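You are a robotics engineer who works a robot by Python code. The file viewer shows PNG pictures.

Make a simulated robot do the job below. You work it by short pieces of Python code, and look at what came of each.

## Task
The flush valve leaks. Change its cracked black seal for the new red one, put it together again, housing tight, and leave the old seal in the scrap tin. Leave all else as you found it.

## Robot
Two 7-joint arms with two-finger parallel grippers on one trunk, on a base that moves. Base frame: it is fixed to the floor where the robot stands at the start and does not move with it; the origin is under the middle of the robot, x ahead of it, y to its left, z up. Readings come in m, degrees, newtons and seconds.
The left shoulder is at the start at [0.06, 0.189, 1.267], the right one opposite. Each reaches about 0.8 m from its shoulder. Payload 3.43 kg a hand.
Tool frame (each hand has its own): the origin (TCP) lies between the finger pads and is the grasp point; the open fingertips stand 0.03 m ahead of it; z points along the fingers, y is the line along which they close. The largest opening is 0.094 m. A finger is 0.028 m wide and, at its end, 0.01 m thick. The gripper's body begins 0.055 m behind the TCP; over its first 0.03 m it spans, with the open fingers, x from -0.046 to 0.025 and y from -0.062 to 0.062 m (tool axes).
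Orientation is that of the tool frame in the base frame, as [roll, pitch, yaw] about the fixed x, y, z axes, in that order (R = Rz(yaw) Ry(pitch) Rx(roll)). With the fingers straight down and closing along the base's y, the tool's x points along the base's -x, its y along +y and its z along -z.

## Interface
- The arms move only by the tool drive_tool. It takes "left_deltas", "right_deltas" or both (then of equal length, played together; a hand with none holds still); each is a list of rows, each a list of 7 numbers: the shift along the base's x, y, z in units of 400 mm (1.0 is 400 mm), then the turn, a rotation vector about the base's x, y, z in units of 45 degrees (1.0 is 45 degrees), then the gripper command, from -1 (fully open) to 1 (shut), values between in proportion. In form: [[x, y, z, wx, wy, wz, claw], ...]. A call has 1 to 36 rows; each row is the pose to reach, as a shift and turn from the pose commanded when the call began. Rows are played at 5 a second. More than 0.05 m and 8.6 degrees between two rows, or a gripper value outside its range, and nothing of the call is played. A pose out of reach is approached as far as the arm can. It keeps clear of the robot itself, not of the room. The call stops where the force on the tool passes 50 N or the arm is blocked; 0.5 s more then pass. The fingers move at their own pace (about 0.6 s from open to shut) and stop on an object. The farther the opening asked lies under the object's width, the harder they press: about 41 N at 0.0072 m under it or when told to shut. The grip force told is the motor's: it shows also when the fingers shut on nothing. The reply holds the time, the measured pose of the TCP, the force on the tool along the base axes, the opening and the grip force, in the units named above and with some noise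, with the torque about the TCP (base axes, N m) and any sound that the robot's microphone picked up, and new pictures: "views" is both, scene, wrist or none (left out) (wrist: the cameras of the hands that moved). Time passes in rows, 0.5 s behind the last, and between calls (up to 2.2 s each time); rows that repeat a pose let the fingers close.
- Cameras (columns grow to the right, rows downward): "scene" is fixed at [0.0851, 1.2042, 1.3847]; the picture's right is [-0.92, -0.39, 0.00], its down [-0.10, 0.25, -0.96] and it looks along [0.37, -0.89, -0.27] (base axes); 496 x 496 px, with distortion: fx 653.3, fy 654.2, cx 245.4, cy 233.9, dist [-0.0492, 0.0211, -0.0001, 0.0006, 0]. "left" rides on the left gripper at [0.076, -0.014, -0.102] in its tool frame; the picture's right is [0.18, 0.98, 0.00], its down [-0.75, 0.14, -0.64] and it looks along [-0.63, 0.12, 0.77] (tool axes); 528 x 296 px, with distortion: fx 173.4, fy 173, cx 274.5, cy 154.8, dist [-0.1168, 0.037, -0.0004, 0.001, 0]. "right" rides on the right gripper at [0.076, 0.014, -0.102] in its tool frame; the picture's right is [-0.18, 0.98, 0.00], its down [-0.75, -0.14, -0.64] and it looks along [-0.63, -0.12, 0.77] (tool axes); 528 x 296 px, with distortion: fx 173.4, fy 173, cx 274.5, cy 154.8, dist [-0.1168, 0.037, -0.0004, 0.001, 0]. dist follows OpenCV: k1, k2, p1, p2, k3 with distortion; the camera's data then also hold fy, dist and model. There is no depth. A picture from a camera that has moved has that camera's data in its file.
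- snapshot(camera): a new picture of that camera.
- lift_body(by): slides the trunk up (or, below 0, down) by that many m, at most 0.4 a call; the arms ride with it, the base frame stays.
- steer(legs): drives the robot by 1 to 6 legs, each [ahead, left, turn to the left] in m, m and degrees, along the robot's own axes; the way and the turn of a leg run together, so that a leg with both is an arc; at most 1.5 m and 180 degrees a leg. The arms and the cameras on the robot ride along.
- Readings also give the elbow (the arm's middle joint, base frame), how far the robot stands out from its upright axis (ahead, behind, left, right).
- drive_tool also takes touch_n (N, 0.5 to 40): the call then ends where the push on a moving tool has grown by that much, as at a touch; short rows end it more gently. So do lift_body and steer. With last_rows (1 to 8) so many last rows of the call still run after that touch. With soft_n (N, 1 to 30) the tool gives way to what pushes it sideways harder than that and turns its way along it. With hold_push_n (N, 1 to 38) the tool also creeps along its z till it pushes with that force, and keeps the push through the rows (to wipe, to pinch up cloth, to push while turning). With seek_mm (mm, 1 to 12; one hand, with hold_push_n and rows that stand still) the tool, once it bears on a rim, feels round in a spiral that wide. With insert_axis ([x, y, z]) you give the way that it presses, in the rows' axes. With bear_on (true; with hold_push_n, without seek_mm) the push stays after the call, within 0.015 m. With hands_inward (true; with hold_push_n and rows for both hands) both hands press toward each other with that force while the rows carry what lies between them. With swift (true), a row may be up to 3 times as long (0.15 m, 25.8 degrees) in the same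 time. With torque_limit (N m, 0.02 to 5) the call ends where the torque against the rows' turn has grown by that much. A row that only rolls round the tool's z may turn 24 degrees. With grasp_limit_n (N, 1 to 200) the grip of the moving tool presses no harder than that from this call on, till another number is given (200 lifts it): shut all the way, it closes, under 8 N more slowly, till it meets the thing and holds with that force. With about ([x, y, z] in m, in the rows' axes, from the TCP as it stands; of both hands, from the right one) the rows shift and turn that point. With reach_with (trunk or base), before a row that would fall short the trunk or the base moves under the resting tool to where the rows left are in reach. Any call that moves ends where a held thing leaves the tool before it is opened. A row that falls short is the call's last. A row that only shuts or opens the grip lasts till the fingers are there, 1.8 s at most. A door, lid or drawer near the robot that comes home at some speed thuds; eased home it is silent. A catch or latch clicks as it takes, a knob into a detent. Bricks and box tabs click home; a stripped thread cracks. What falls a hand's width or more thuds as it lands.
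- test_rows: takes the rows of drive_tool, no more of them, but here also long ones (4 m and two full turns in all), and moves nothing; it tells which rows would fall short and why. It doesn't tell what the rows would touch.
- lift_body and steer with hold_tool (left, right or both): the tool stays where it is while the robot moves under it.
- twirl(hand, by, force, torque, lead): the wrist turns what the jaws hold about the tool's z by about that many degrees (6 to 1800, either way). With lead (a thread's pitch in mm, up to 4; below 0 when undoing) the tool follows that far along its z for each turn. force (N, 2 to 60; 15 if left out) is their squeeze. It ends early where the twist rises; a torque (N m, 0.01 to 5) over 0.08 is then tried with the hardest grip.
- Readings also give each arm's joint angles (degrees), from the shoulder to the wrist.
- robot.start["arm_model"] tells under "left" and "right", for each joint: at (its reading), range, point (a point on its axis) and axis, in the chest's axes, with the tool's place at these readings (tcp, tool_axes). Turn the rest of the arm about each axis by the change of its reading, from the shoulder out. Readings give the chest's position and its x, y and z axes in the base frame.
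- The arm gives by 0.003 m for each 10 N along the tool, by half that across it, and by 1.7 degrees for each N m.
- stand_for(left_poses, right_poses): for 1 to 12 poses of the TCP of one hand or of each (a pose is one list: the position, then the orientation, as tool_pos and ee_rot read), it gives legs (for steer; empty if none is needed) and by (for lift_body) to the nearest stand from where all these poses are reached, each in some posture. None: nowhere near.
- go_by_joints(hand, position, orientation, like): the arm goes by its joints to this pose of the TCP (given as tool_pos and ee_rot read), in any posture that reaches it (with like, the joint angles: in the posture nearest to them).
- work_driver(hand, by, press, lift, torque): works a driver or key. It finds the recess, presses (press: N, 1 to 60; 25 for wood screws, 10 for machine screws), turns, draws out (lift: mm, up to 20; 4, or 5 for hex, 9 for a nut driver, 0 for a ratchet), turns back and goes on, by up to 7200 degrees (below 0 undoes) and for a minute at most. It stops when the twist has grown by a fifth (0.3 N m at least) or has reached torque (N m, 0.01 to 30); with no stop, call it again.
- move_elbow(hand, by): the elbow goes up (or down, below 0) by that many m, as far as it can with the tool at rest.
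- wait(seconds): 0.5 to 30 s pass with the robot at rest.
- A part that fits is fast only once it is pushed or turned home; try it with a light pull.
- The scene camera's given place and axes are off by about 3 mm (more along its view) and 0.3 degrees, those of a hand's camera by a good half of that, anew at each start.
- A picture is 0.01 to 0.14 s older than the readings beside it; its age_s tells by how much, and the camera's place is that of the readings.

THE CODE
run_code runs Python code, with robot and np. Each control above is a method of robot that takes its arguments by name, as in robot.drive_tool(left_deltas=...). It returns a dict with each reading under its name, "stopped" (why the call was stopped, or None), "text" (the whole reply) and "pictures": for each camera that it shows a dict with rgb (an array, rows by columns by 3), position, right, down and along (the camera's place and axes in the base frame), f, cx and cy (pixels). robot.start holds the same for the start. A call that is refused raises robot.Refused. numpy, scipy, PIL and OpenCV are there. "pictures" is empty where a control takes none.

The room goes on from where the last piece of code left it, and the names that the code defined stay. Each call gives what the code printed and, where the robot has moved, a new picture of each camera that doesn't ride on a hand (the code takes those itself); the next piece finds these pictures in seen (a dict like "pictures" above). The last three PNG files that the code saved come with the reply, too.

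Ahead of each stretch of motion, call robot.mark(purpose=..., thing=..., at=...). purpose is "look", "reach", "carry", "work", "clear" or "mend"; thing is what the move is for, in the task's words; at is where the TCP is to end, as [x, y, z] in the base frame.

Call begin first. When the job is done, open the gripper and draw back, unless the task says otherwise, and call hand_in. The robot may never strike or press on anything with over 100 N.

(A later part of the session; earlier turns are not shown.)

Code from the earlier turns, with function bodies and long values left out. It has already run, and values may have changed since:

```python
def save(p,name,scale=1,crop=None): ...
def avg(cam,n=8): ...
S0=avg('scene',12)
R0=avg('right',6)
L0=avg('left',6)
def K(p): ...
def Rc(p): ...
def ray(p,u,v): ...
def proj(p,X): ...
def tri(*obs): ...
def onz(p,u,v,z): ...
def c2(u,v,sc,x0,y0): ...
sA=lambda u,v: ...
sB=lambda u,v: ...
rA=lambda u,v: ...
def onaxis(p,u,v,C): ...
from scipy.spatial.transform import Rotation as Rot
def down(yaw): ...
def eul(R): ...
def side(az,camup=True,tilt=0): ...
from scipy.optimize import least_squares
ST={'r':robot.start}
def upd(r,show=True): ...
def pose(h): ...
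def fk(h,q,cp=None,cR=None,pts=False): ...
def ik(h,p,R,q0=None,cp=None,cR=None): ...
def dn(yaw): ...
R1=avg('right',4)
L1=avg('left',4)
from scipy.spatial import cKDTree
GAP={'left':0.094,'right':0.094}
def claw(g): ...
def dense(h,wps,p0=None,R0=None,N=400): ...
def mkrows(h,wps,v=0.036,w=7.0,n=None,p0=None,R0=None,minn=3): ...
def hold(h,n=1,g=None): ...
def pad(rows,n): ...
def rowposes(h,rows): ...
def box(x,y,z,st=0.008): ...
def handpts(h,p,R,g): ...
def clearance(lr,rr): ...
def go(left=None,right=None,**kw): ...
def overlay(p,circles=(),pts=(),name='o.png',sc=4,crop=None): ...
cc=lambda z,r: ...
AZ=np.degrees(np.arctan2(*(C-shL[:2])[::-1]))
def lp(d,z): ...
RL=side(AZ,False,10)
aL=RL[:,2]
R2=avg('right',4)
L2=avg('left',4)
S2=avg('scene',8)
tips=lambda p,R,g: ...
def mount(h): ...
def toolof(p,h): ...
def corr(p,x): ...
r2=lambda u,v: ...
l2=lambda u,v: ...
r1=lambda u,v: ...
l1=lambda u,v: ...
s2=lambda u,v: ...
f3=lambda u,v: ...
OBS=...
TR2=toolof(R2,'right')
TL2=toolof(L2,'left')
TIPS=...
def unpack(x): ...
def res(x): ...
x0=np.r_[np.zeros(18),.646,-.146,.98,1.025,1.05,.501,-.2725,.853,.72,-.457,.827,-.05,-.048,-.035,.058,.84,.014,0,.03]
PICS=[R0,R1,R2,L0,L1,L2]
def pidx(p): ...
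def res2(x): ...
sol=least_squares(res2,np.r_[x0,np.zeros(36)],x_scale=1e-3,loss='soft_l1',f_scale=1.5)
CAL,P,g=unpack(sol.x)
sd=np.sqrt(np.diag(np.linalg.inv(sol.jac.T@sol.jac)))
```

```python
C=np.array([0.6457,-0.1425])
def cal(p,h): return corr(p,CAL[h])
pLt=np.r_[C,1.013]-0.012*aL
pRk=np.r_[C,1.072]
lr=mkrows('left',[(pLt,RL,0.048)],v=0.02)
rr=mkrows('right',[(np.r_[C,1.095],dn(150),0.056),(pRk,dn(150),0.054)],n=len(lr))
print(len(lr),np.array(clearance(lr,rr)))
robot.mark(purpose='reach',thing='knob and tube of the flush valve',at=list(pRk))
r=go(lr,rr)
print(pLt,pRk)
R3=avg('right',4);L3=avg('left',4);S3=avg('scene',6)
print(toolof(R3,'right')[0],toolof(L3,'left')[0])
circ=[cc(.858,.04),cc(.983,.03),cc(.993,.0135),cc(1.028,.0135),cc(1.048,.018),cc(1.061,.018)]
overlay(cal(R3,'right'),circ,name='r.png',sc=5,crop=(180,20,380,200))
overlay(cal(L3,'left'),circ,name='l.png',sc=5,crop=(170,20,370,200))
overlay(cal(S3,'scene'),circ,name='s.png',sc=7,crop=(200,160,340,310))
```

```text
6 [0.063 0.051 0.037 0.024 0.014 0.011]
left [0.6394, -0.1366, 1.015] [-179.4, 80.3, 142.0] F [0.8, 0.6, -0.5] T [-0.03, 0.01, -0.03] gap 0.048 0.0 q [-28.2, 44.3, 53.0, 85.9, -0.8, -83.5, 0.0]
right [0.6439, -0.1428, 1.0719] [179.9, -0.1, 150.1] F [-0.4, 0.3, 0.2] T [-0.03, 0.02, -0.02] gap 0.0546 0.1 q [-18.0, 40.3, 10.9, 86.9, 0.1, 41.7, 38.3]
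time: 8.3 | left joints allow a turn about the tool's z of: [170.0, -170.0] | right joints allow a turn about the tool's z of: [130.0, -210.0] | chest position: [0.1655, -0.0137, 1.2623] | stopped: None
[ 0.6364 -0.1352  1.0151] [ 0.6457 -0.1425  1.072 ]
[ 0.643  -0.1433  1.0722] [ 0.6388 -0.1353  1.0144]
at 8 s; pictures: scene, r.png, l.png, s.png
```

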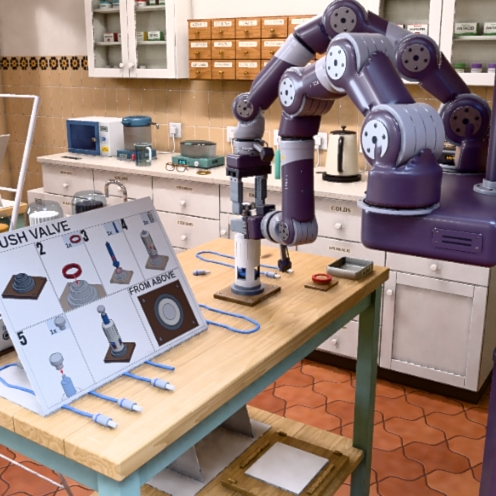

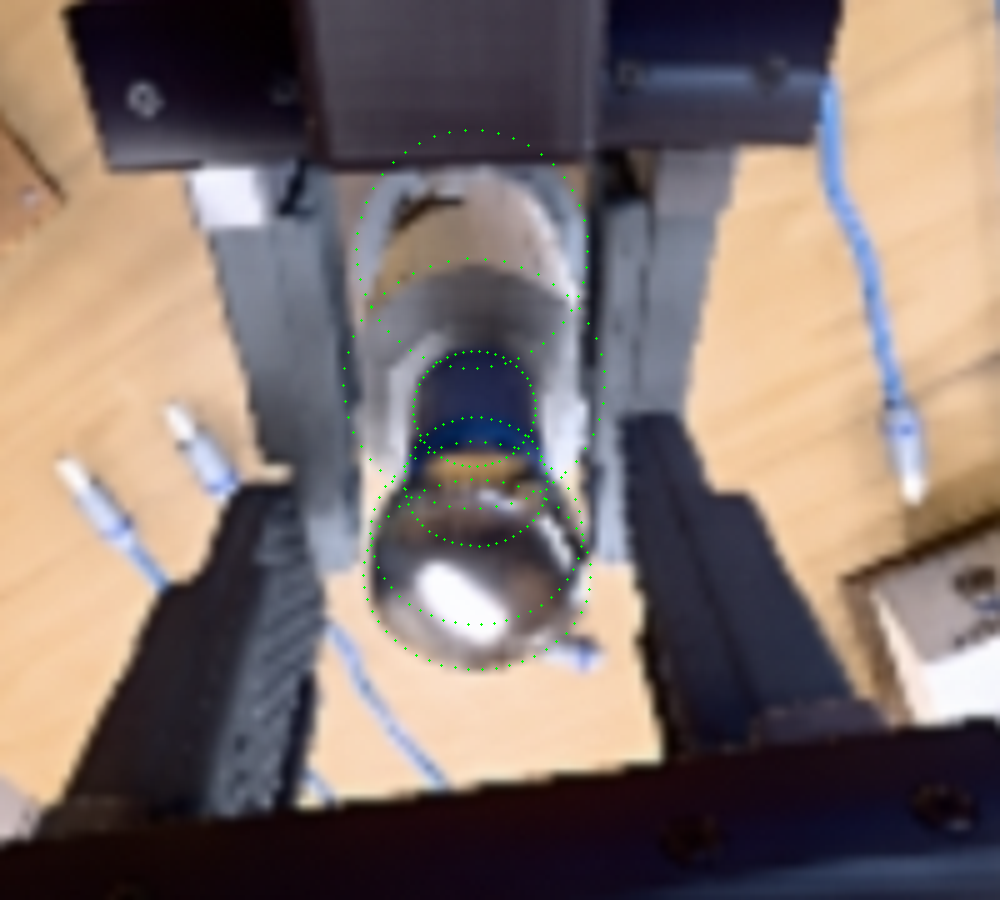

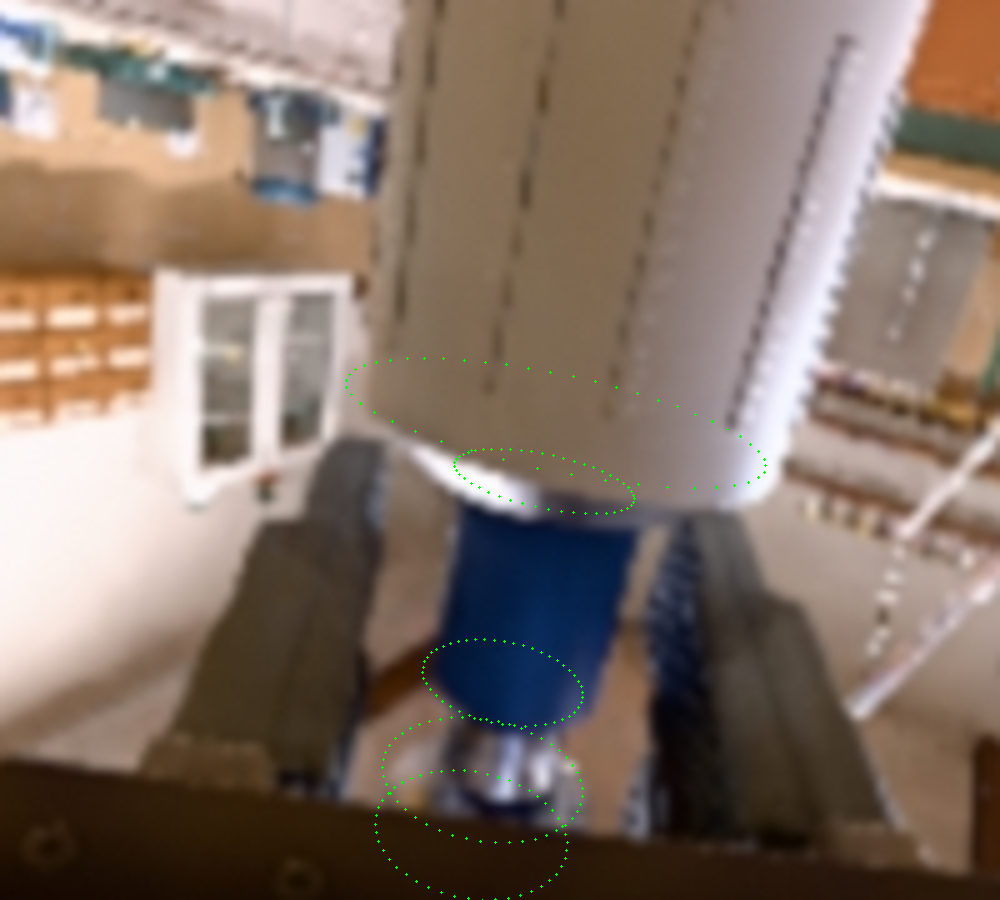

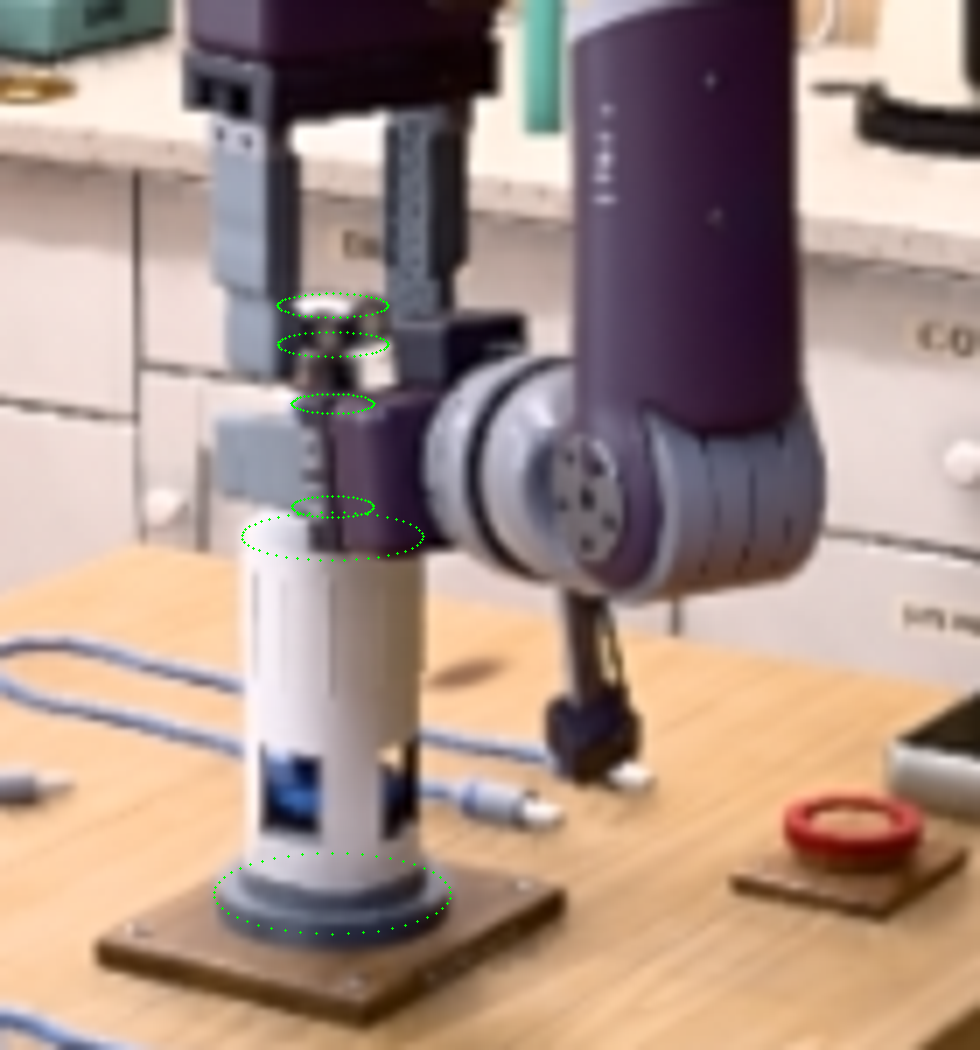

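```python
robot.mark(purpose='reach',thing='knob and tube of the flush valve',at=list(pRk))
lr=[[0,0,0,0,0,0,claw(g)] for g in (0.036,0.028,0.019,0.019,0.019)]
rr=[[0.002/.4,0.0005/.4,0,0,0,0,claw(g)] for g in (0.044,0.036,0.027,0.027,0.027)]
r=go(lr,rr)
R4=avg('right',4)
overlay(cal(R4,'right'),circ,name='r.png',sc=5,crop=(180,20,380,200))
```

```text
left [0.6396, -0.1372, 1.0153] [-178.5, 80.2, 143.0] F [1.0, 2.9, -0.1] T [-0.05, 0.02, 0.01] gap 0.0285 37.2 q [-28.2, 44.2, 53.0, 86.0, -0.7, -83.4, 0.2]
right [0.6473, -0.1414, 1.0719] [179.8, 0.2, 150.1] F [-1.5, -2.1, -0.3] T [-0.1, 0.04, -0.02] gap 0.0341 33.3 q [-18.1, 40.5, 10.9, 86.6, 0.2, 41.6, 38.3]
time: 9.7 | left joints allow a turn about the tool's z of: [170.0, -170.0] | right joints allow a turn about the tool's z of: [130.0, -210.0] | chest position: [0.1657, -0.0136, 1.2623] | stopped: None
at 10 s; pictures: scene, r.png
```

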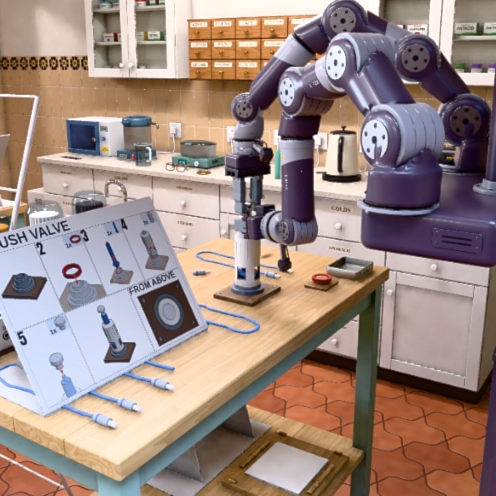

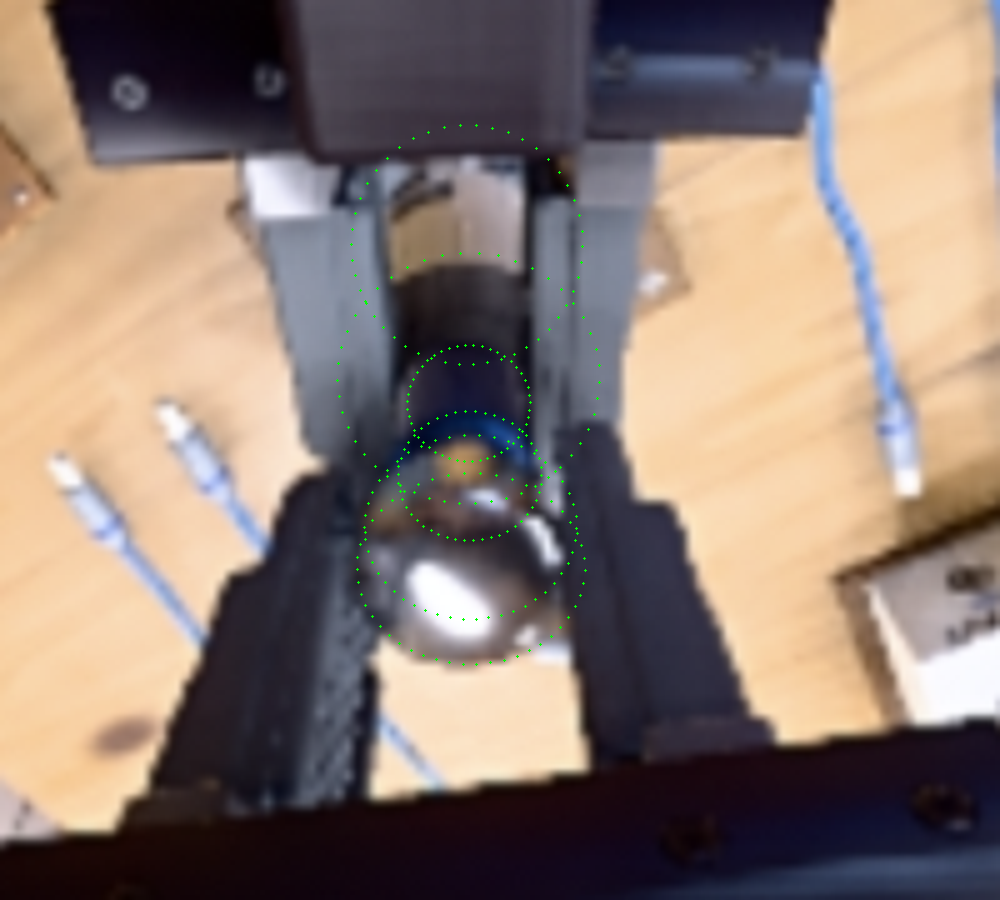

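```python
KN0=pose('right'); TU0=pose('left')
robot.mark(purpose='work',thing='knob of the flush valve',at=[0.647,-0.142,1.102])
GAP['right']=0.024
rr=[[0,0,z/.4,0,0,0,claw(0.024)] for z in np.linspace(0.003,0.03,8)]
r=go(None,rr,touch_n=25)
R5=avg('right',3);S5=avg('scene',6)
save(S5,'s.png',7,(200,160,340,310))
```

```text
left [0.6383, -0.1367, 1.0153] [-179.0, 80.1, 142.3] F [1.1, 0.6, 0.5] T [-0.01, 0.04, -0.01] gap 0.0283 37.1 q [-28.2, 44.2, 53.0, 86.0, -0.7, -83.4, 0.1]
right [0.6469, -0.1427, 1.1022] [179.6, 0.1, 150.1] F [-0.2, 0.5, 0.1] T [0.03, -0.01, 0.01] gap 0.0341 33.5 q [-18.1, 37.7, 9.5, 87.0, 0.3, 45.4, 38.2]
time: 11.7 | right joints allow a turn about the tool's z of: [130.0, -210.0] | chest position: [0.1657, -0.0136, 1.2623] | heard: pop | stopped: None
at 12 s; pictures: scene, s.png
```

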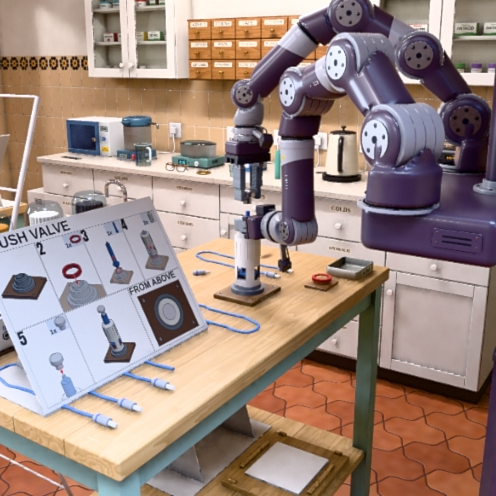

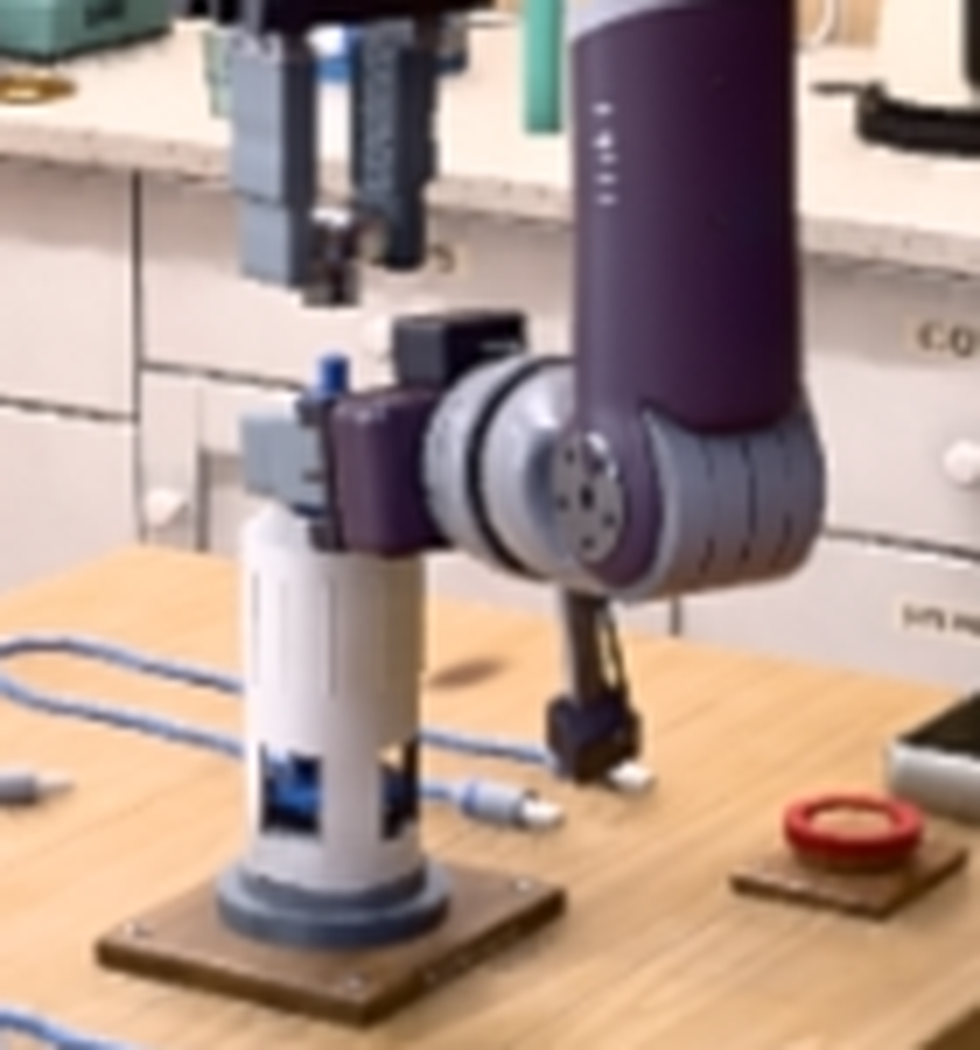

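```python
zt=0.84
R1c=cal(R1,'right');R2c=cal(R2,'right');S0c=cal(S0,'scene')
print('tin rim',[tri((R2c,*f3(*a)),(R1c,*r1(*b)),(S0c,*sB(*c)))[0] for a,b,c in [((370,143),(312,92),(530,222)),((290,230),(62,152),(653,150)),((398,326),(130,350),(455,118)),((484,256),(356,303),(330,183))]])
print('plugs',[onz(R2c,*f3(u,v),zt+.005) for u,v in [(603,311),(666,280),(655,380),(820,530)]])
print('edge',[onz(R2c,*f3(u,v),zt) for u,v in [(247,220),(420,20),(575,505)]])
print('peg',onaxis(cal(S5,'scene'),*s2(333,357),C),onaxis(cal(S5,'scene'),*s2(333,300),C))
KP=np.array([0.555,-0.385]); HP=np.array([0.635,-0.425])
pl,Rl=pose('left');pr,Rr=pose('right')
LW=(lp(0.155,1.055),side(AZ,False,40))
lr=hold('left',2,0.05); GAP['left']=0.05
lr+=mkrows('left',[(pl-0.06*aL+[0,0,0.004],side(AZ,False,14),0.055),(LW[0],LW[1],0.06)],v=0.025); GAP['left']=0.019
rr=mkrows('right',[((0.625,-0.215,1.10),dn(140),None),((0.565,-0.36,0.97),dn(118),None),((*KP,0.897),dn(115),None)])
n=max(len(lr),len(rr));lr=pad(lr,n);rr=pad(rr,n)
print(n,np.array(clearance(lr,rr)));print(robot.test_rows(left_deltas=lr,right_deltas=rr)['text'])
print(ik('right',np.r_[KP,0.885],dn(115)),ik('right',np.r_[HP,0.97],dn(180)))
```

```text
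tin rim [array([ 0.4293, -0.3324,  0.866 ]), array([ 0.4095, -0.4333,  0.8649]), array([ 0.4899, -0.4493,  0.864 ]), array([ 0.5101, -0.348 ,  0.8641])]
plugs [array([ 0.596 , -0.3277,  0.845 ]), array([ 0.6135, -0.2718,  0.845 ]), array([ 0.662 , -0.3462,  0.845 ]), array([ 0.8902, -0.361 ,  0.845 ])]
edge [array([ 0.3766, -0.4696,  0.84  ]), array([ 0.4157, -0.2604,  0.84  ]), array([ 0.6997, -0.5357,  0.84  ])]
peg [ 0.6455 -0.1426  1.0436] [ 0.6456 -0.1426  1.0627]
13 [0.042 0.043 0.044 0.053 0.084 0.104 0.113 0.123 0.142 0.16  0.173 0.179
 0.181]
every row is in reach
(array([16.3, 57.5, 22.5, 84.3,  0.1, 15.7, 39. ]), 0.0) (array([ 16.4,  59.4,  10.3,  72.1,   0.1,  38.2, -26. ]), 0.0)
at 12 s; pictures: scene
```

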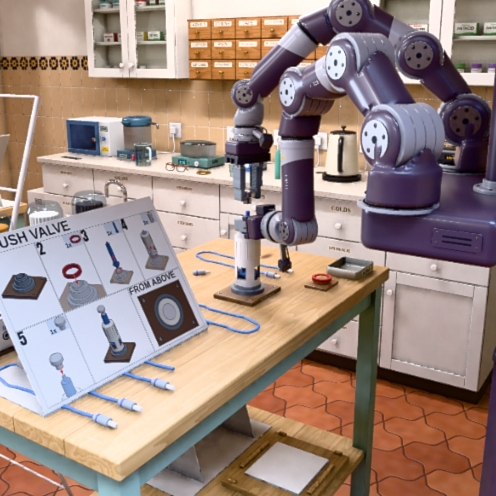

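```python
robot.mark(purpose='carry',thing='knob of the flush valve',at=[*KP,0.882])
r=go(lr,rr)
r=go(None,[[0,0,-z/.4,0,0,0,claw(0.024)] for z in np.arange(0.003,0.0241,0.003)],touch_n=3)
R6=avg('right',3)
save(R6,'r.png',2)
```

```text
left [0.5246, -0.046, 1.0538] [179.3, 50.1, 141.0] F [-0.1, 0.1, 0.0] T [-0.01, -0.03, 0.03] gap 0.0594 0.0 q [-27.7, 13.4, 49.5, 127.1, -0.8, -60.2, -0.7]
right [0.5542, -0.3839, 0.8967] [-179.7, 0.1, 115.0] F [0.8, 0.2, -0.5] T [-0.03, -0.02, 0.01] gap 0.0341 32.9 q [16.0, 54.8, 23.6, 85.6, -1.1, 16.0, 40.5]
time: 14.9 | left joints allow a turn about the tool's z of: [170.0, -170.0] | right joints allow a turn about the tool's z of: [130.0, -210.0] | chest position: [0.1678, -0.0146, 1.2625] | stopped: None
left [0.5248, -0.0461, 1.0537] [179.5, 50.0, 141.1] F [0.2, 1.1, 0.1] T [0.01, 0.01, 0.0] gap 0.0594 0.1 q [-27.7, 13.4, 49.5, 127.1, -0.8, -60.2, -0.7]
right [0.5551, -0.3845, 0.8798] [-179.7, 0.1, 115.1] F [-1.2, 0.4, 0.6] T [0.0, -0.04, 0.03] gap 0.0341 33.6 q [16.0, 57.6, 23.8, 83.4, -1.1, 15.3, 40.5]
time: 16.9 | right joints allow a turn about the tool's z of: [130.0, -210.0] | chest position: [0.1679, -0.0147, 1.2624] | stopped in row 8 (right hand): the force on the tool changed by as much as was asked; the commanded pose now lies on the row's line, as far along as the tool got | stopped: stopped in row 8 (right hand): the force on the tool changed by as much as was asked; the commanded pose now lies on the row's line, as far along as the tool got
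at 17 s; pictures: scene, r.png
```

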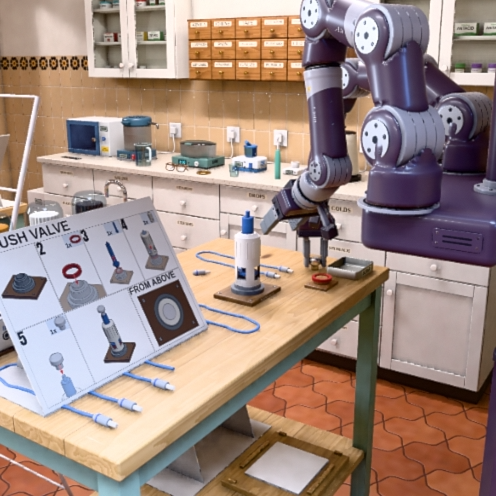

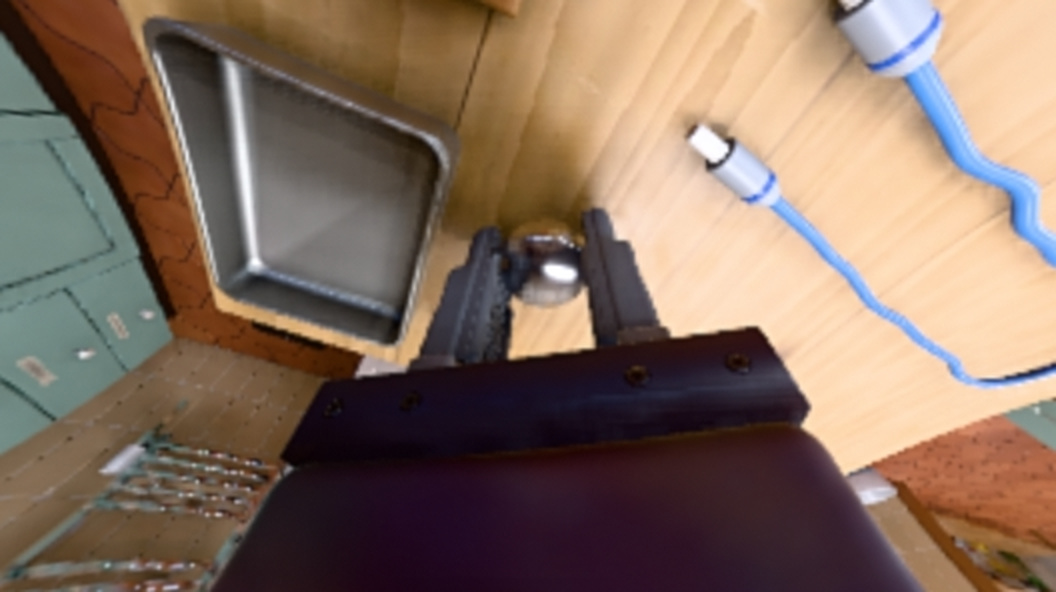

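```python
KN1=pose('right')
robot.mark(purpose='clear',thing='knob of the flush valve',at=[*KP,0.93])
r=go(None,hold('right',2,0.047))
C=np.array([0.646,-0.1425])
rr=mkrows('right',[((*KN1[0][:2],0.925),dn(113),0.05),((0.585,-0.31,1.04),dn(80),0.075),((0.638,-0.165,1.092),dn(42),0.082),((*C,1.05),dn(31),0.082),((*C,1.0),dn(30),0.082)],w=7.5)
print(len(rr),np.array(clearance(hold('left',len(rr)),rr)));print(robot.test_rows(right_deltas=rr)['text'])
valve=np.vstack([np.c_[C[0]+rad*np.cos(np.linspace(0,6.28,40)),C[1]+rad*np.sin(np.linspace(0,6.28,40)),np.full(40,z)] for z,rad in [(z,.031) for z in np.arange(.86,.985,.005)]+[(.993,.02)]+[(z,.0145) for z in np.arange(.993,1.03,.005)]+[(1.037,.005),(1.044,.005)]])
VT=cKDTree(valve)
print([round(VT.query(handpts('right',*a))[0].min(),3) for a in rowposes('right',rr)])
R6b=avg('right',3);save(R6b,'r.png',4,(200,60,360,200))
```

```text
left [0.5246, -0.0461, 1.0538] [179.5, 50.1, 141.0] F [0.2, 0.7, -0.8] T [-0.03, 0.01, 0.03] gap 0.0594 0.1 q [-27.7, 13.4, 49.5, 127.1, -0.8, -60.2, -0.7]
right [0.5549, -0.3845, 0.8797] [-179.7, 0.0, 115.0] F [-1.1, 0.5, -0.5] T [0.0, 0.01, 0.03] gap 0.047 0.0 q [16.0, 57.6, 23.8, 83.3, -1.0, 15.3, 40.4]
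time: 17.8 | right joints allow a turn about the tool's z of: [130.0, -210.0] | chest position: [0.1678, -0.0147, 1.2625] | stopped: None
17 [0.181 0.18  0.179 0.172 0.162 0.154 0.152 0.155 0.141 0.113 0.094 0.084
 0.077 0.075 0.066 0.053 0.051]
every row is in reach
[np.float64(0.135), np.float64(0.136), np.float64(0.138), np.float64(0.129), np.float64(0.118), np.float64(0.111), np.float64(0.108), np.float64(0.107), np.float64(0.106), np.float64(0.076), np.float64(0.049), np.float64(0.033), np.float64(0.031), np.float64(0.026), np.float64(0.023), np.float64(0.01), np.float64(0.01)]
at 18 s; pictures: scene, r.png
```

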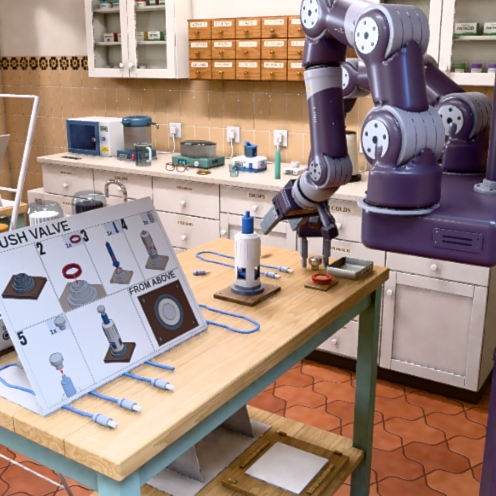

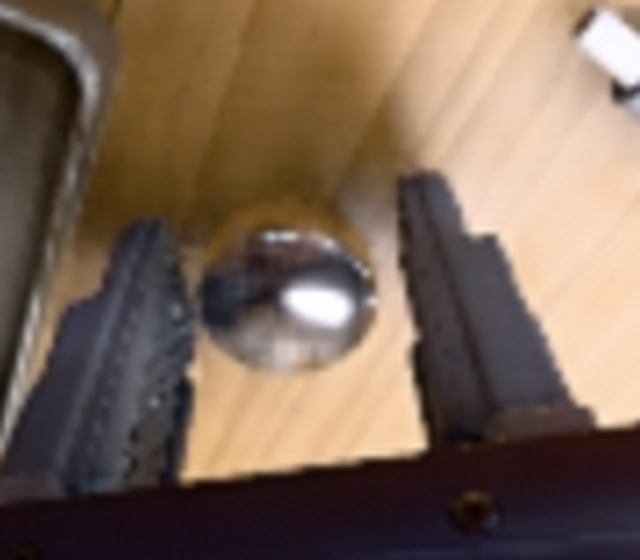

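```python
rr=mkrows('right',[((*KN1[0][:2],0.925),dn(113),0.05),((0.585,-0.31,1.04),dn(80),0.075),((0.640,-0.160,1.088),dn(40),0.082),((*C,1.05),dn(31),0.082),((*C,1.0),dn(30),0.082)],v=0.032,w=7.5)
robot.mark(purpose='reach',thing='housing of the flush valve',at=[*C,1.0])
r=go(None,rr)
R7=avg('right',4);L7=avg('left',4)
print(toolof(R7,'right')[0])
circ=[cc(.858,.04),cc(.983,.03),cc(.993,.0135),cc(1.028,.0145),cc(1.044,.004)]
overlay(cal(R7,'right'),circ,name='r.png',sc=5,crop=(180,20,380,200))
overlay(cal(L7,'left'),circ,name='l.png',sc=5,crop=(170,0,370,200))
```

```text
left [0.5255, -0.044, 1.0537] [179.4, 50.1, 141.0] F [-0.8, -0.5, -0.3] T [-0.02, -0.04, -0.03] gap 0.0594 0.1 q [-27.7, 13.4, 49.5, 127.1, -0.8, -60.2, -0.7]
right [0.6481, -0.1437, 1.0006] [179.8, 0.2, 30.0] F [0.0, -0.4, 0.1] T [-0.01, 0.0, 0.01] gap 0.082 0.1 q [-18.2, 47.3, 16.8, 81.1, -0.4, 34.7, 158.9]
time: 21.9 | right joints allow a turn about the tool's z of: [10.0, -330.0] | chest position: [0.167, -0.0141, 1.263] | stopped: None
[ 0.6449 -0.1425  1.0005]
at 22 s; pictures: scene, r.png, l.png
```

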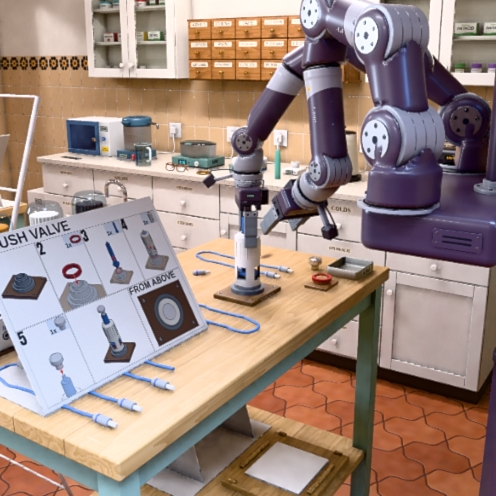

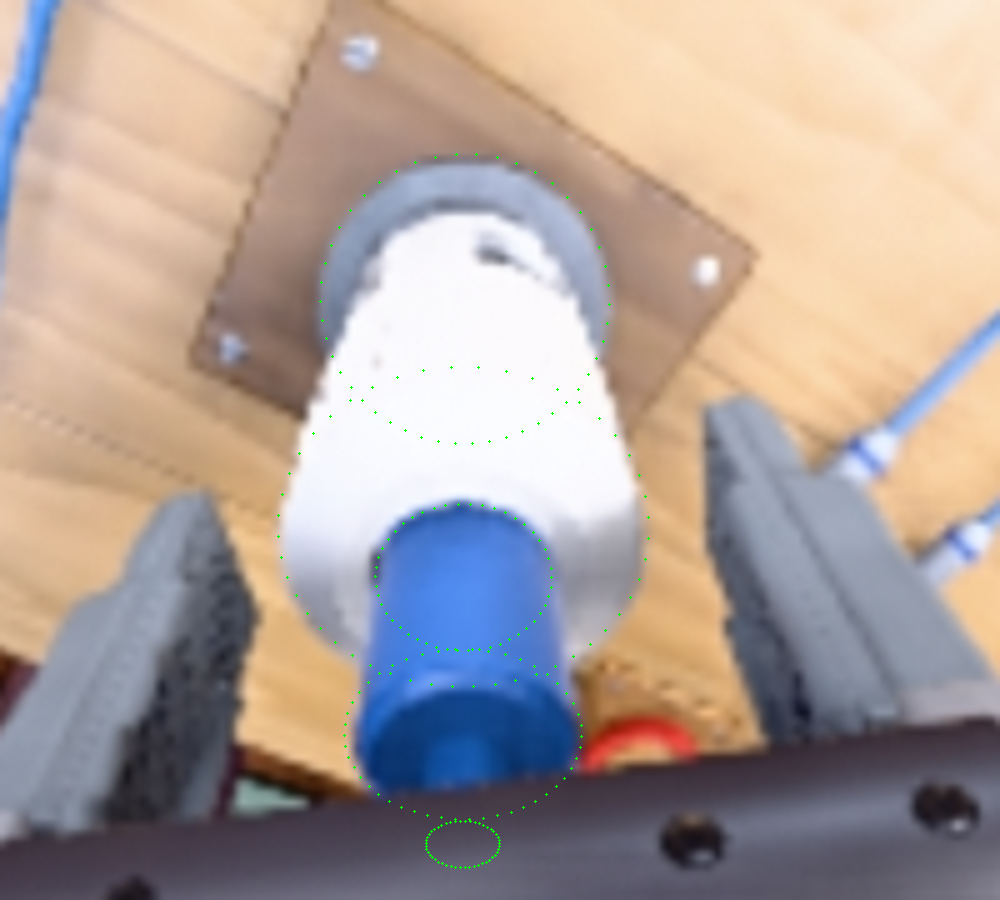

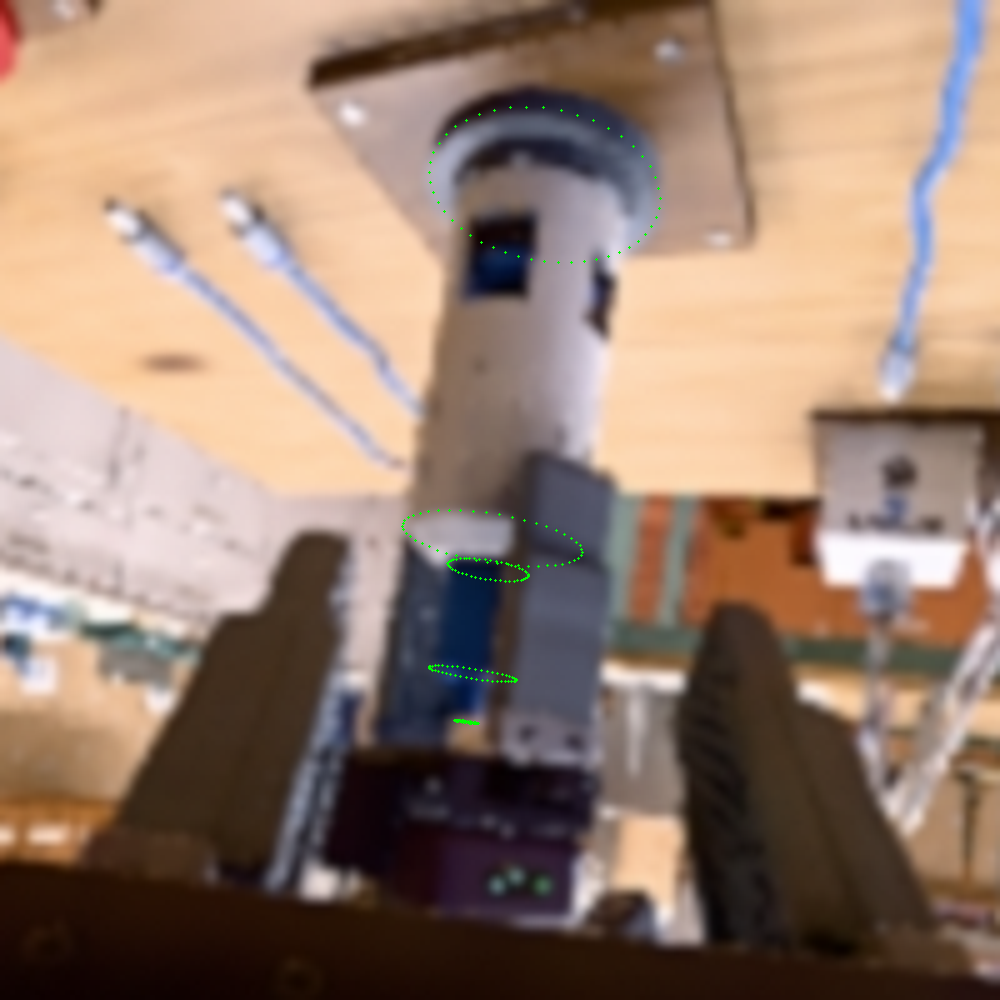

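```python
robot.mark(purpose='reach',thing='housing of the flush valve',at=[*C,0.9965])
r=go(None,[[0.0003/.4,0,-z/.4,0,0,0,claw(g)] for z,g in ((0.002,0.072),(0.004,0.062),(0.004,0.048),(0.004,0.048),(0.004,0.048))])
HO0=pose('right'); R8=avg('right',4); print(toolof(R8,'right')[0])
overlay(cal(R8,'right'),circ,name='r.png',sc=5,crop=(180,20,380,200))
```

```text
left [0.5258, -0.0443, 1.0536] [179.4, 50.1, 141.0] F [-0.1, 0.2, -0.5] T [0.02, 0.0, 0.04] gap 0.0594 0.1 q [-27.7, 13.4, 49.5, 127.1, -0.8, -60.2, -0.7]
right [0.6474, -0.1424, 0.9968] [179.9, 0.3, 30.0] F [1.2, -0.9, 0.0] T [0.03, -0.02, 0.0] gap 0.0581 40.6 q [-18.2, 47.9, 16.9, 80.8, -0.4, 34.4, 158.8]
time: 23.2 | right joints allow a turn about the tool's z of: [10.0, -330.0] | chest position: [0.1673, -0.0144, 1.2629] | stopped: None
[ 0.645  -0.1442  0.9971]
at 23 s; pictures: scene, r.png
```

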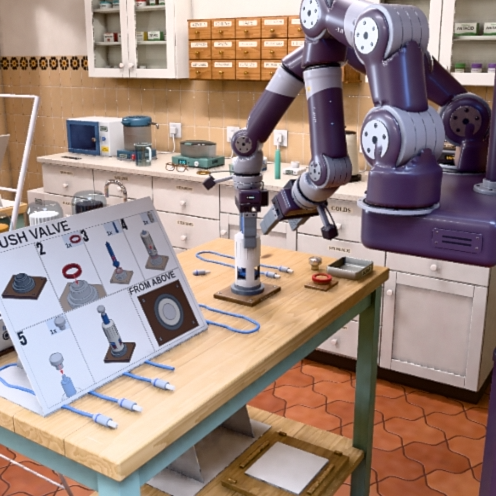

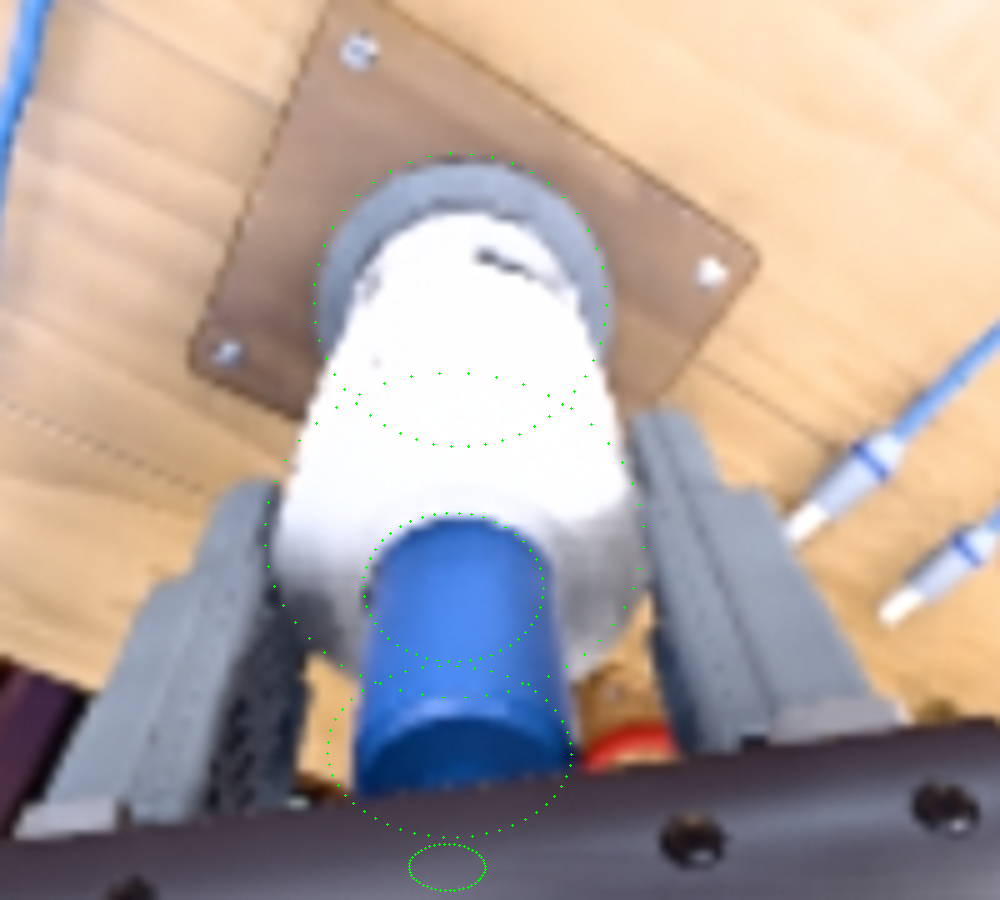

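```python
def turnrows(angs,lead=0.0,g=0.048,dz0=0,dxy=(0,0)):
    n=len(angs)
    return [[dxy[0]*(i+1)/n/.4,dxy[1]*(i+1)/n/.4,(dz0*(i+1)/n+lead*a/360)/.4,0,0,a/45,claw(g)] for i,a in enumerate(angs)]
rr=turnrows([4,10,18,28,40,54,70,86,102,114,120,120,120],lead=0.003)
full=turnrows(list(range(20,330,20)))
print(np.array(clearance(hold('left',len(full)),full)))
robot.mark(purpose='work',thing='housing of the flush valve',at=[*C,0.998])
r=go(None,rr,torque_limit=1.8)
L9=avg('left',3);S9=avg('scene',6)
save(S9,'s.png',7,(200,160,340,310));save(L9,'l.png',5,(170,0,370,200))
```

```text
[0.061 0.064 0.061 0.049 0.045 0.041 0.042 0.047 0.064 0.062 0.052 0.055
 0.053 0.068 0.071 0.055]
left [0.5254, -0.044, 1.0537] [179.4, 50.1, 141.0] F [0.0, 0.7, -0.1] T [0.0, -0.02, -0.01] gap 0.0594 0.1 q [-27.7, 13.4, 49.5, 127.1, -0.8, -60.2, -0.7]
right [0.6482, -0.1421, 0.9973] [179.9, 0.2, 150.4] F [0.9, -2.5, 6.0] T [-0.06, -0.03, -0.02] gap 0.0581 40.3 q [-18.1, 47.0, 17.9, 80.3, -0.2, 34.4, 38.4]
time: 25.9 | right joints allow a turn about the tool's z of: [130.0, -210.0] | chest position: [0.1667, -0.0141, 1.263] | stopped: None
at 26 s; pictures: scene, s.png, l.png
```

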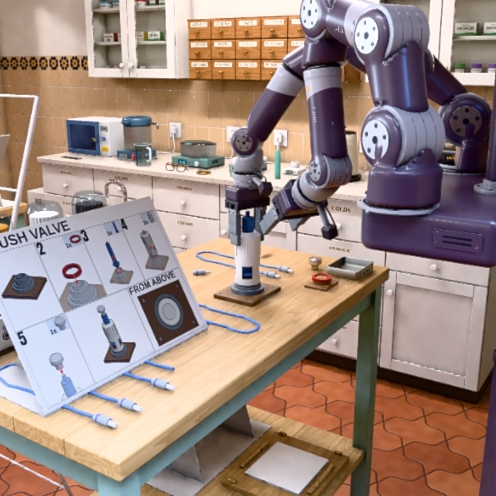

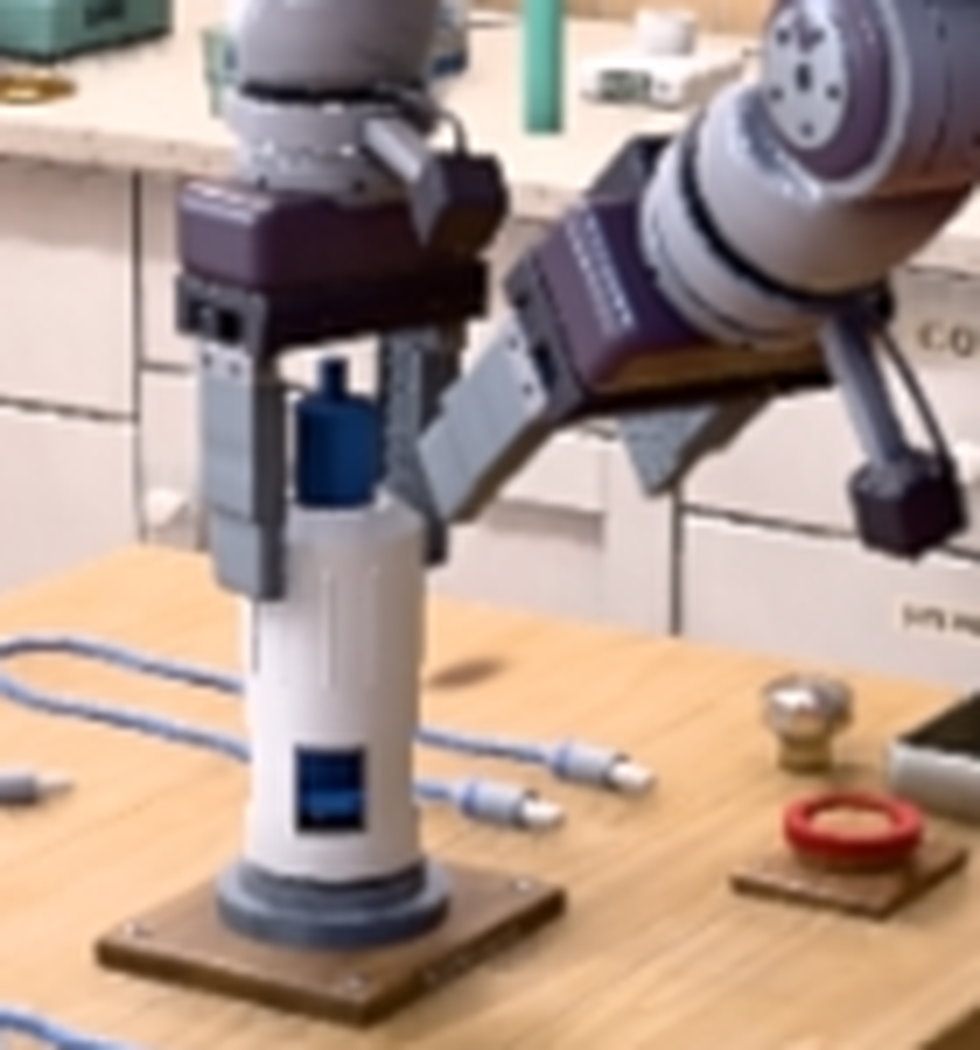

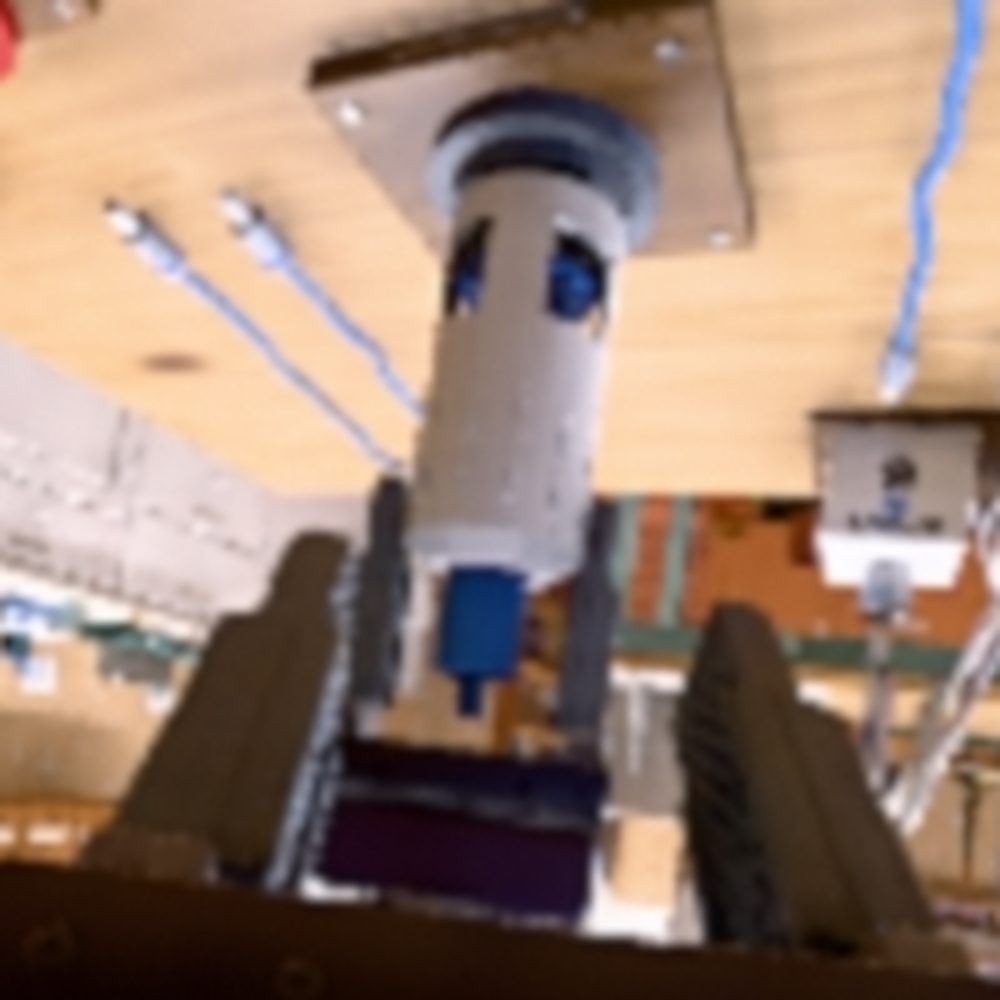

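```python
rr=turnrows([8,24,44,64,84,104,124,144,164,184,198,204,204,204],lead=0.004,dz0=0.002)
robot.mark(purpose='work',thing='housing of the flush valve',at=[*C,1.002])
r=go(None,rr,torque_limit=1.5)
L10=avg('left',3);S10=avg('scene',6)
save(S10,'s.png',7,(200,160,340,310));save(L10,'l.png',5,(170,0,370,200))
```

```text
left [0.5257, -0.0441, 1.0537] [179.4, 50.1, 141.0] F [-0.8, -0.5, -0.6] T [0.01, 0.02, -0.03] gap 0.0594 0.1 q [-27.7, 13.4, 49.5, 127.1, -0.8, -60.2, -0.7]
right [0.6458, -0.1426, 1.0002] [179.8, 0.1, -6.1] F [-0.4, 1.1, -0.1] T [-0.03, 0.0, -0.03] gap 0.0581 40.9 q [-18.2, 46.1, 19.4, 79.3, -0.4, 35.3, -165.0]
time: 28.8 | right joints allow a turn about the tool's z of: [330.0, 0.0] | chest position: [0.1672, -0.0141, 1.263] | stopped: None
at 29 s; pictures: scene, s.png, l.png
```

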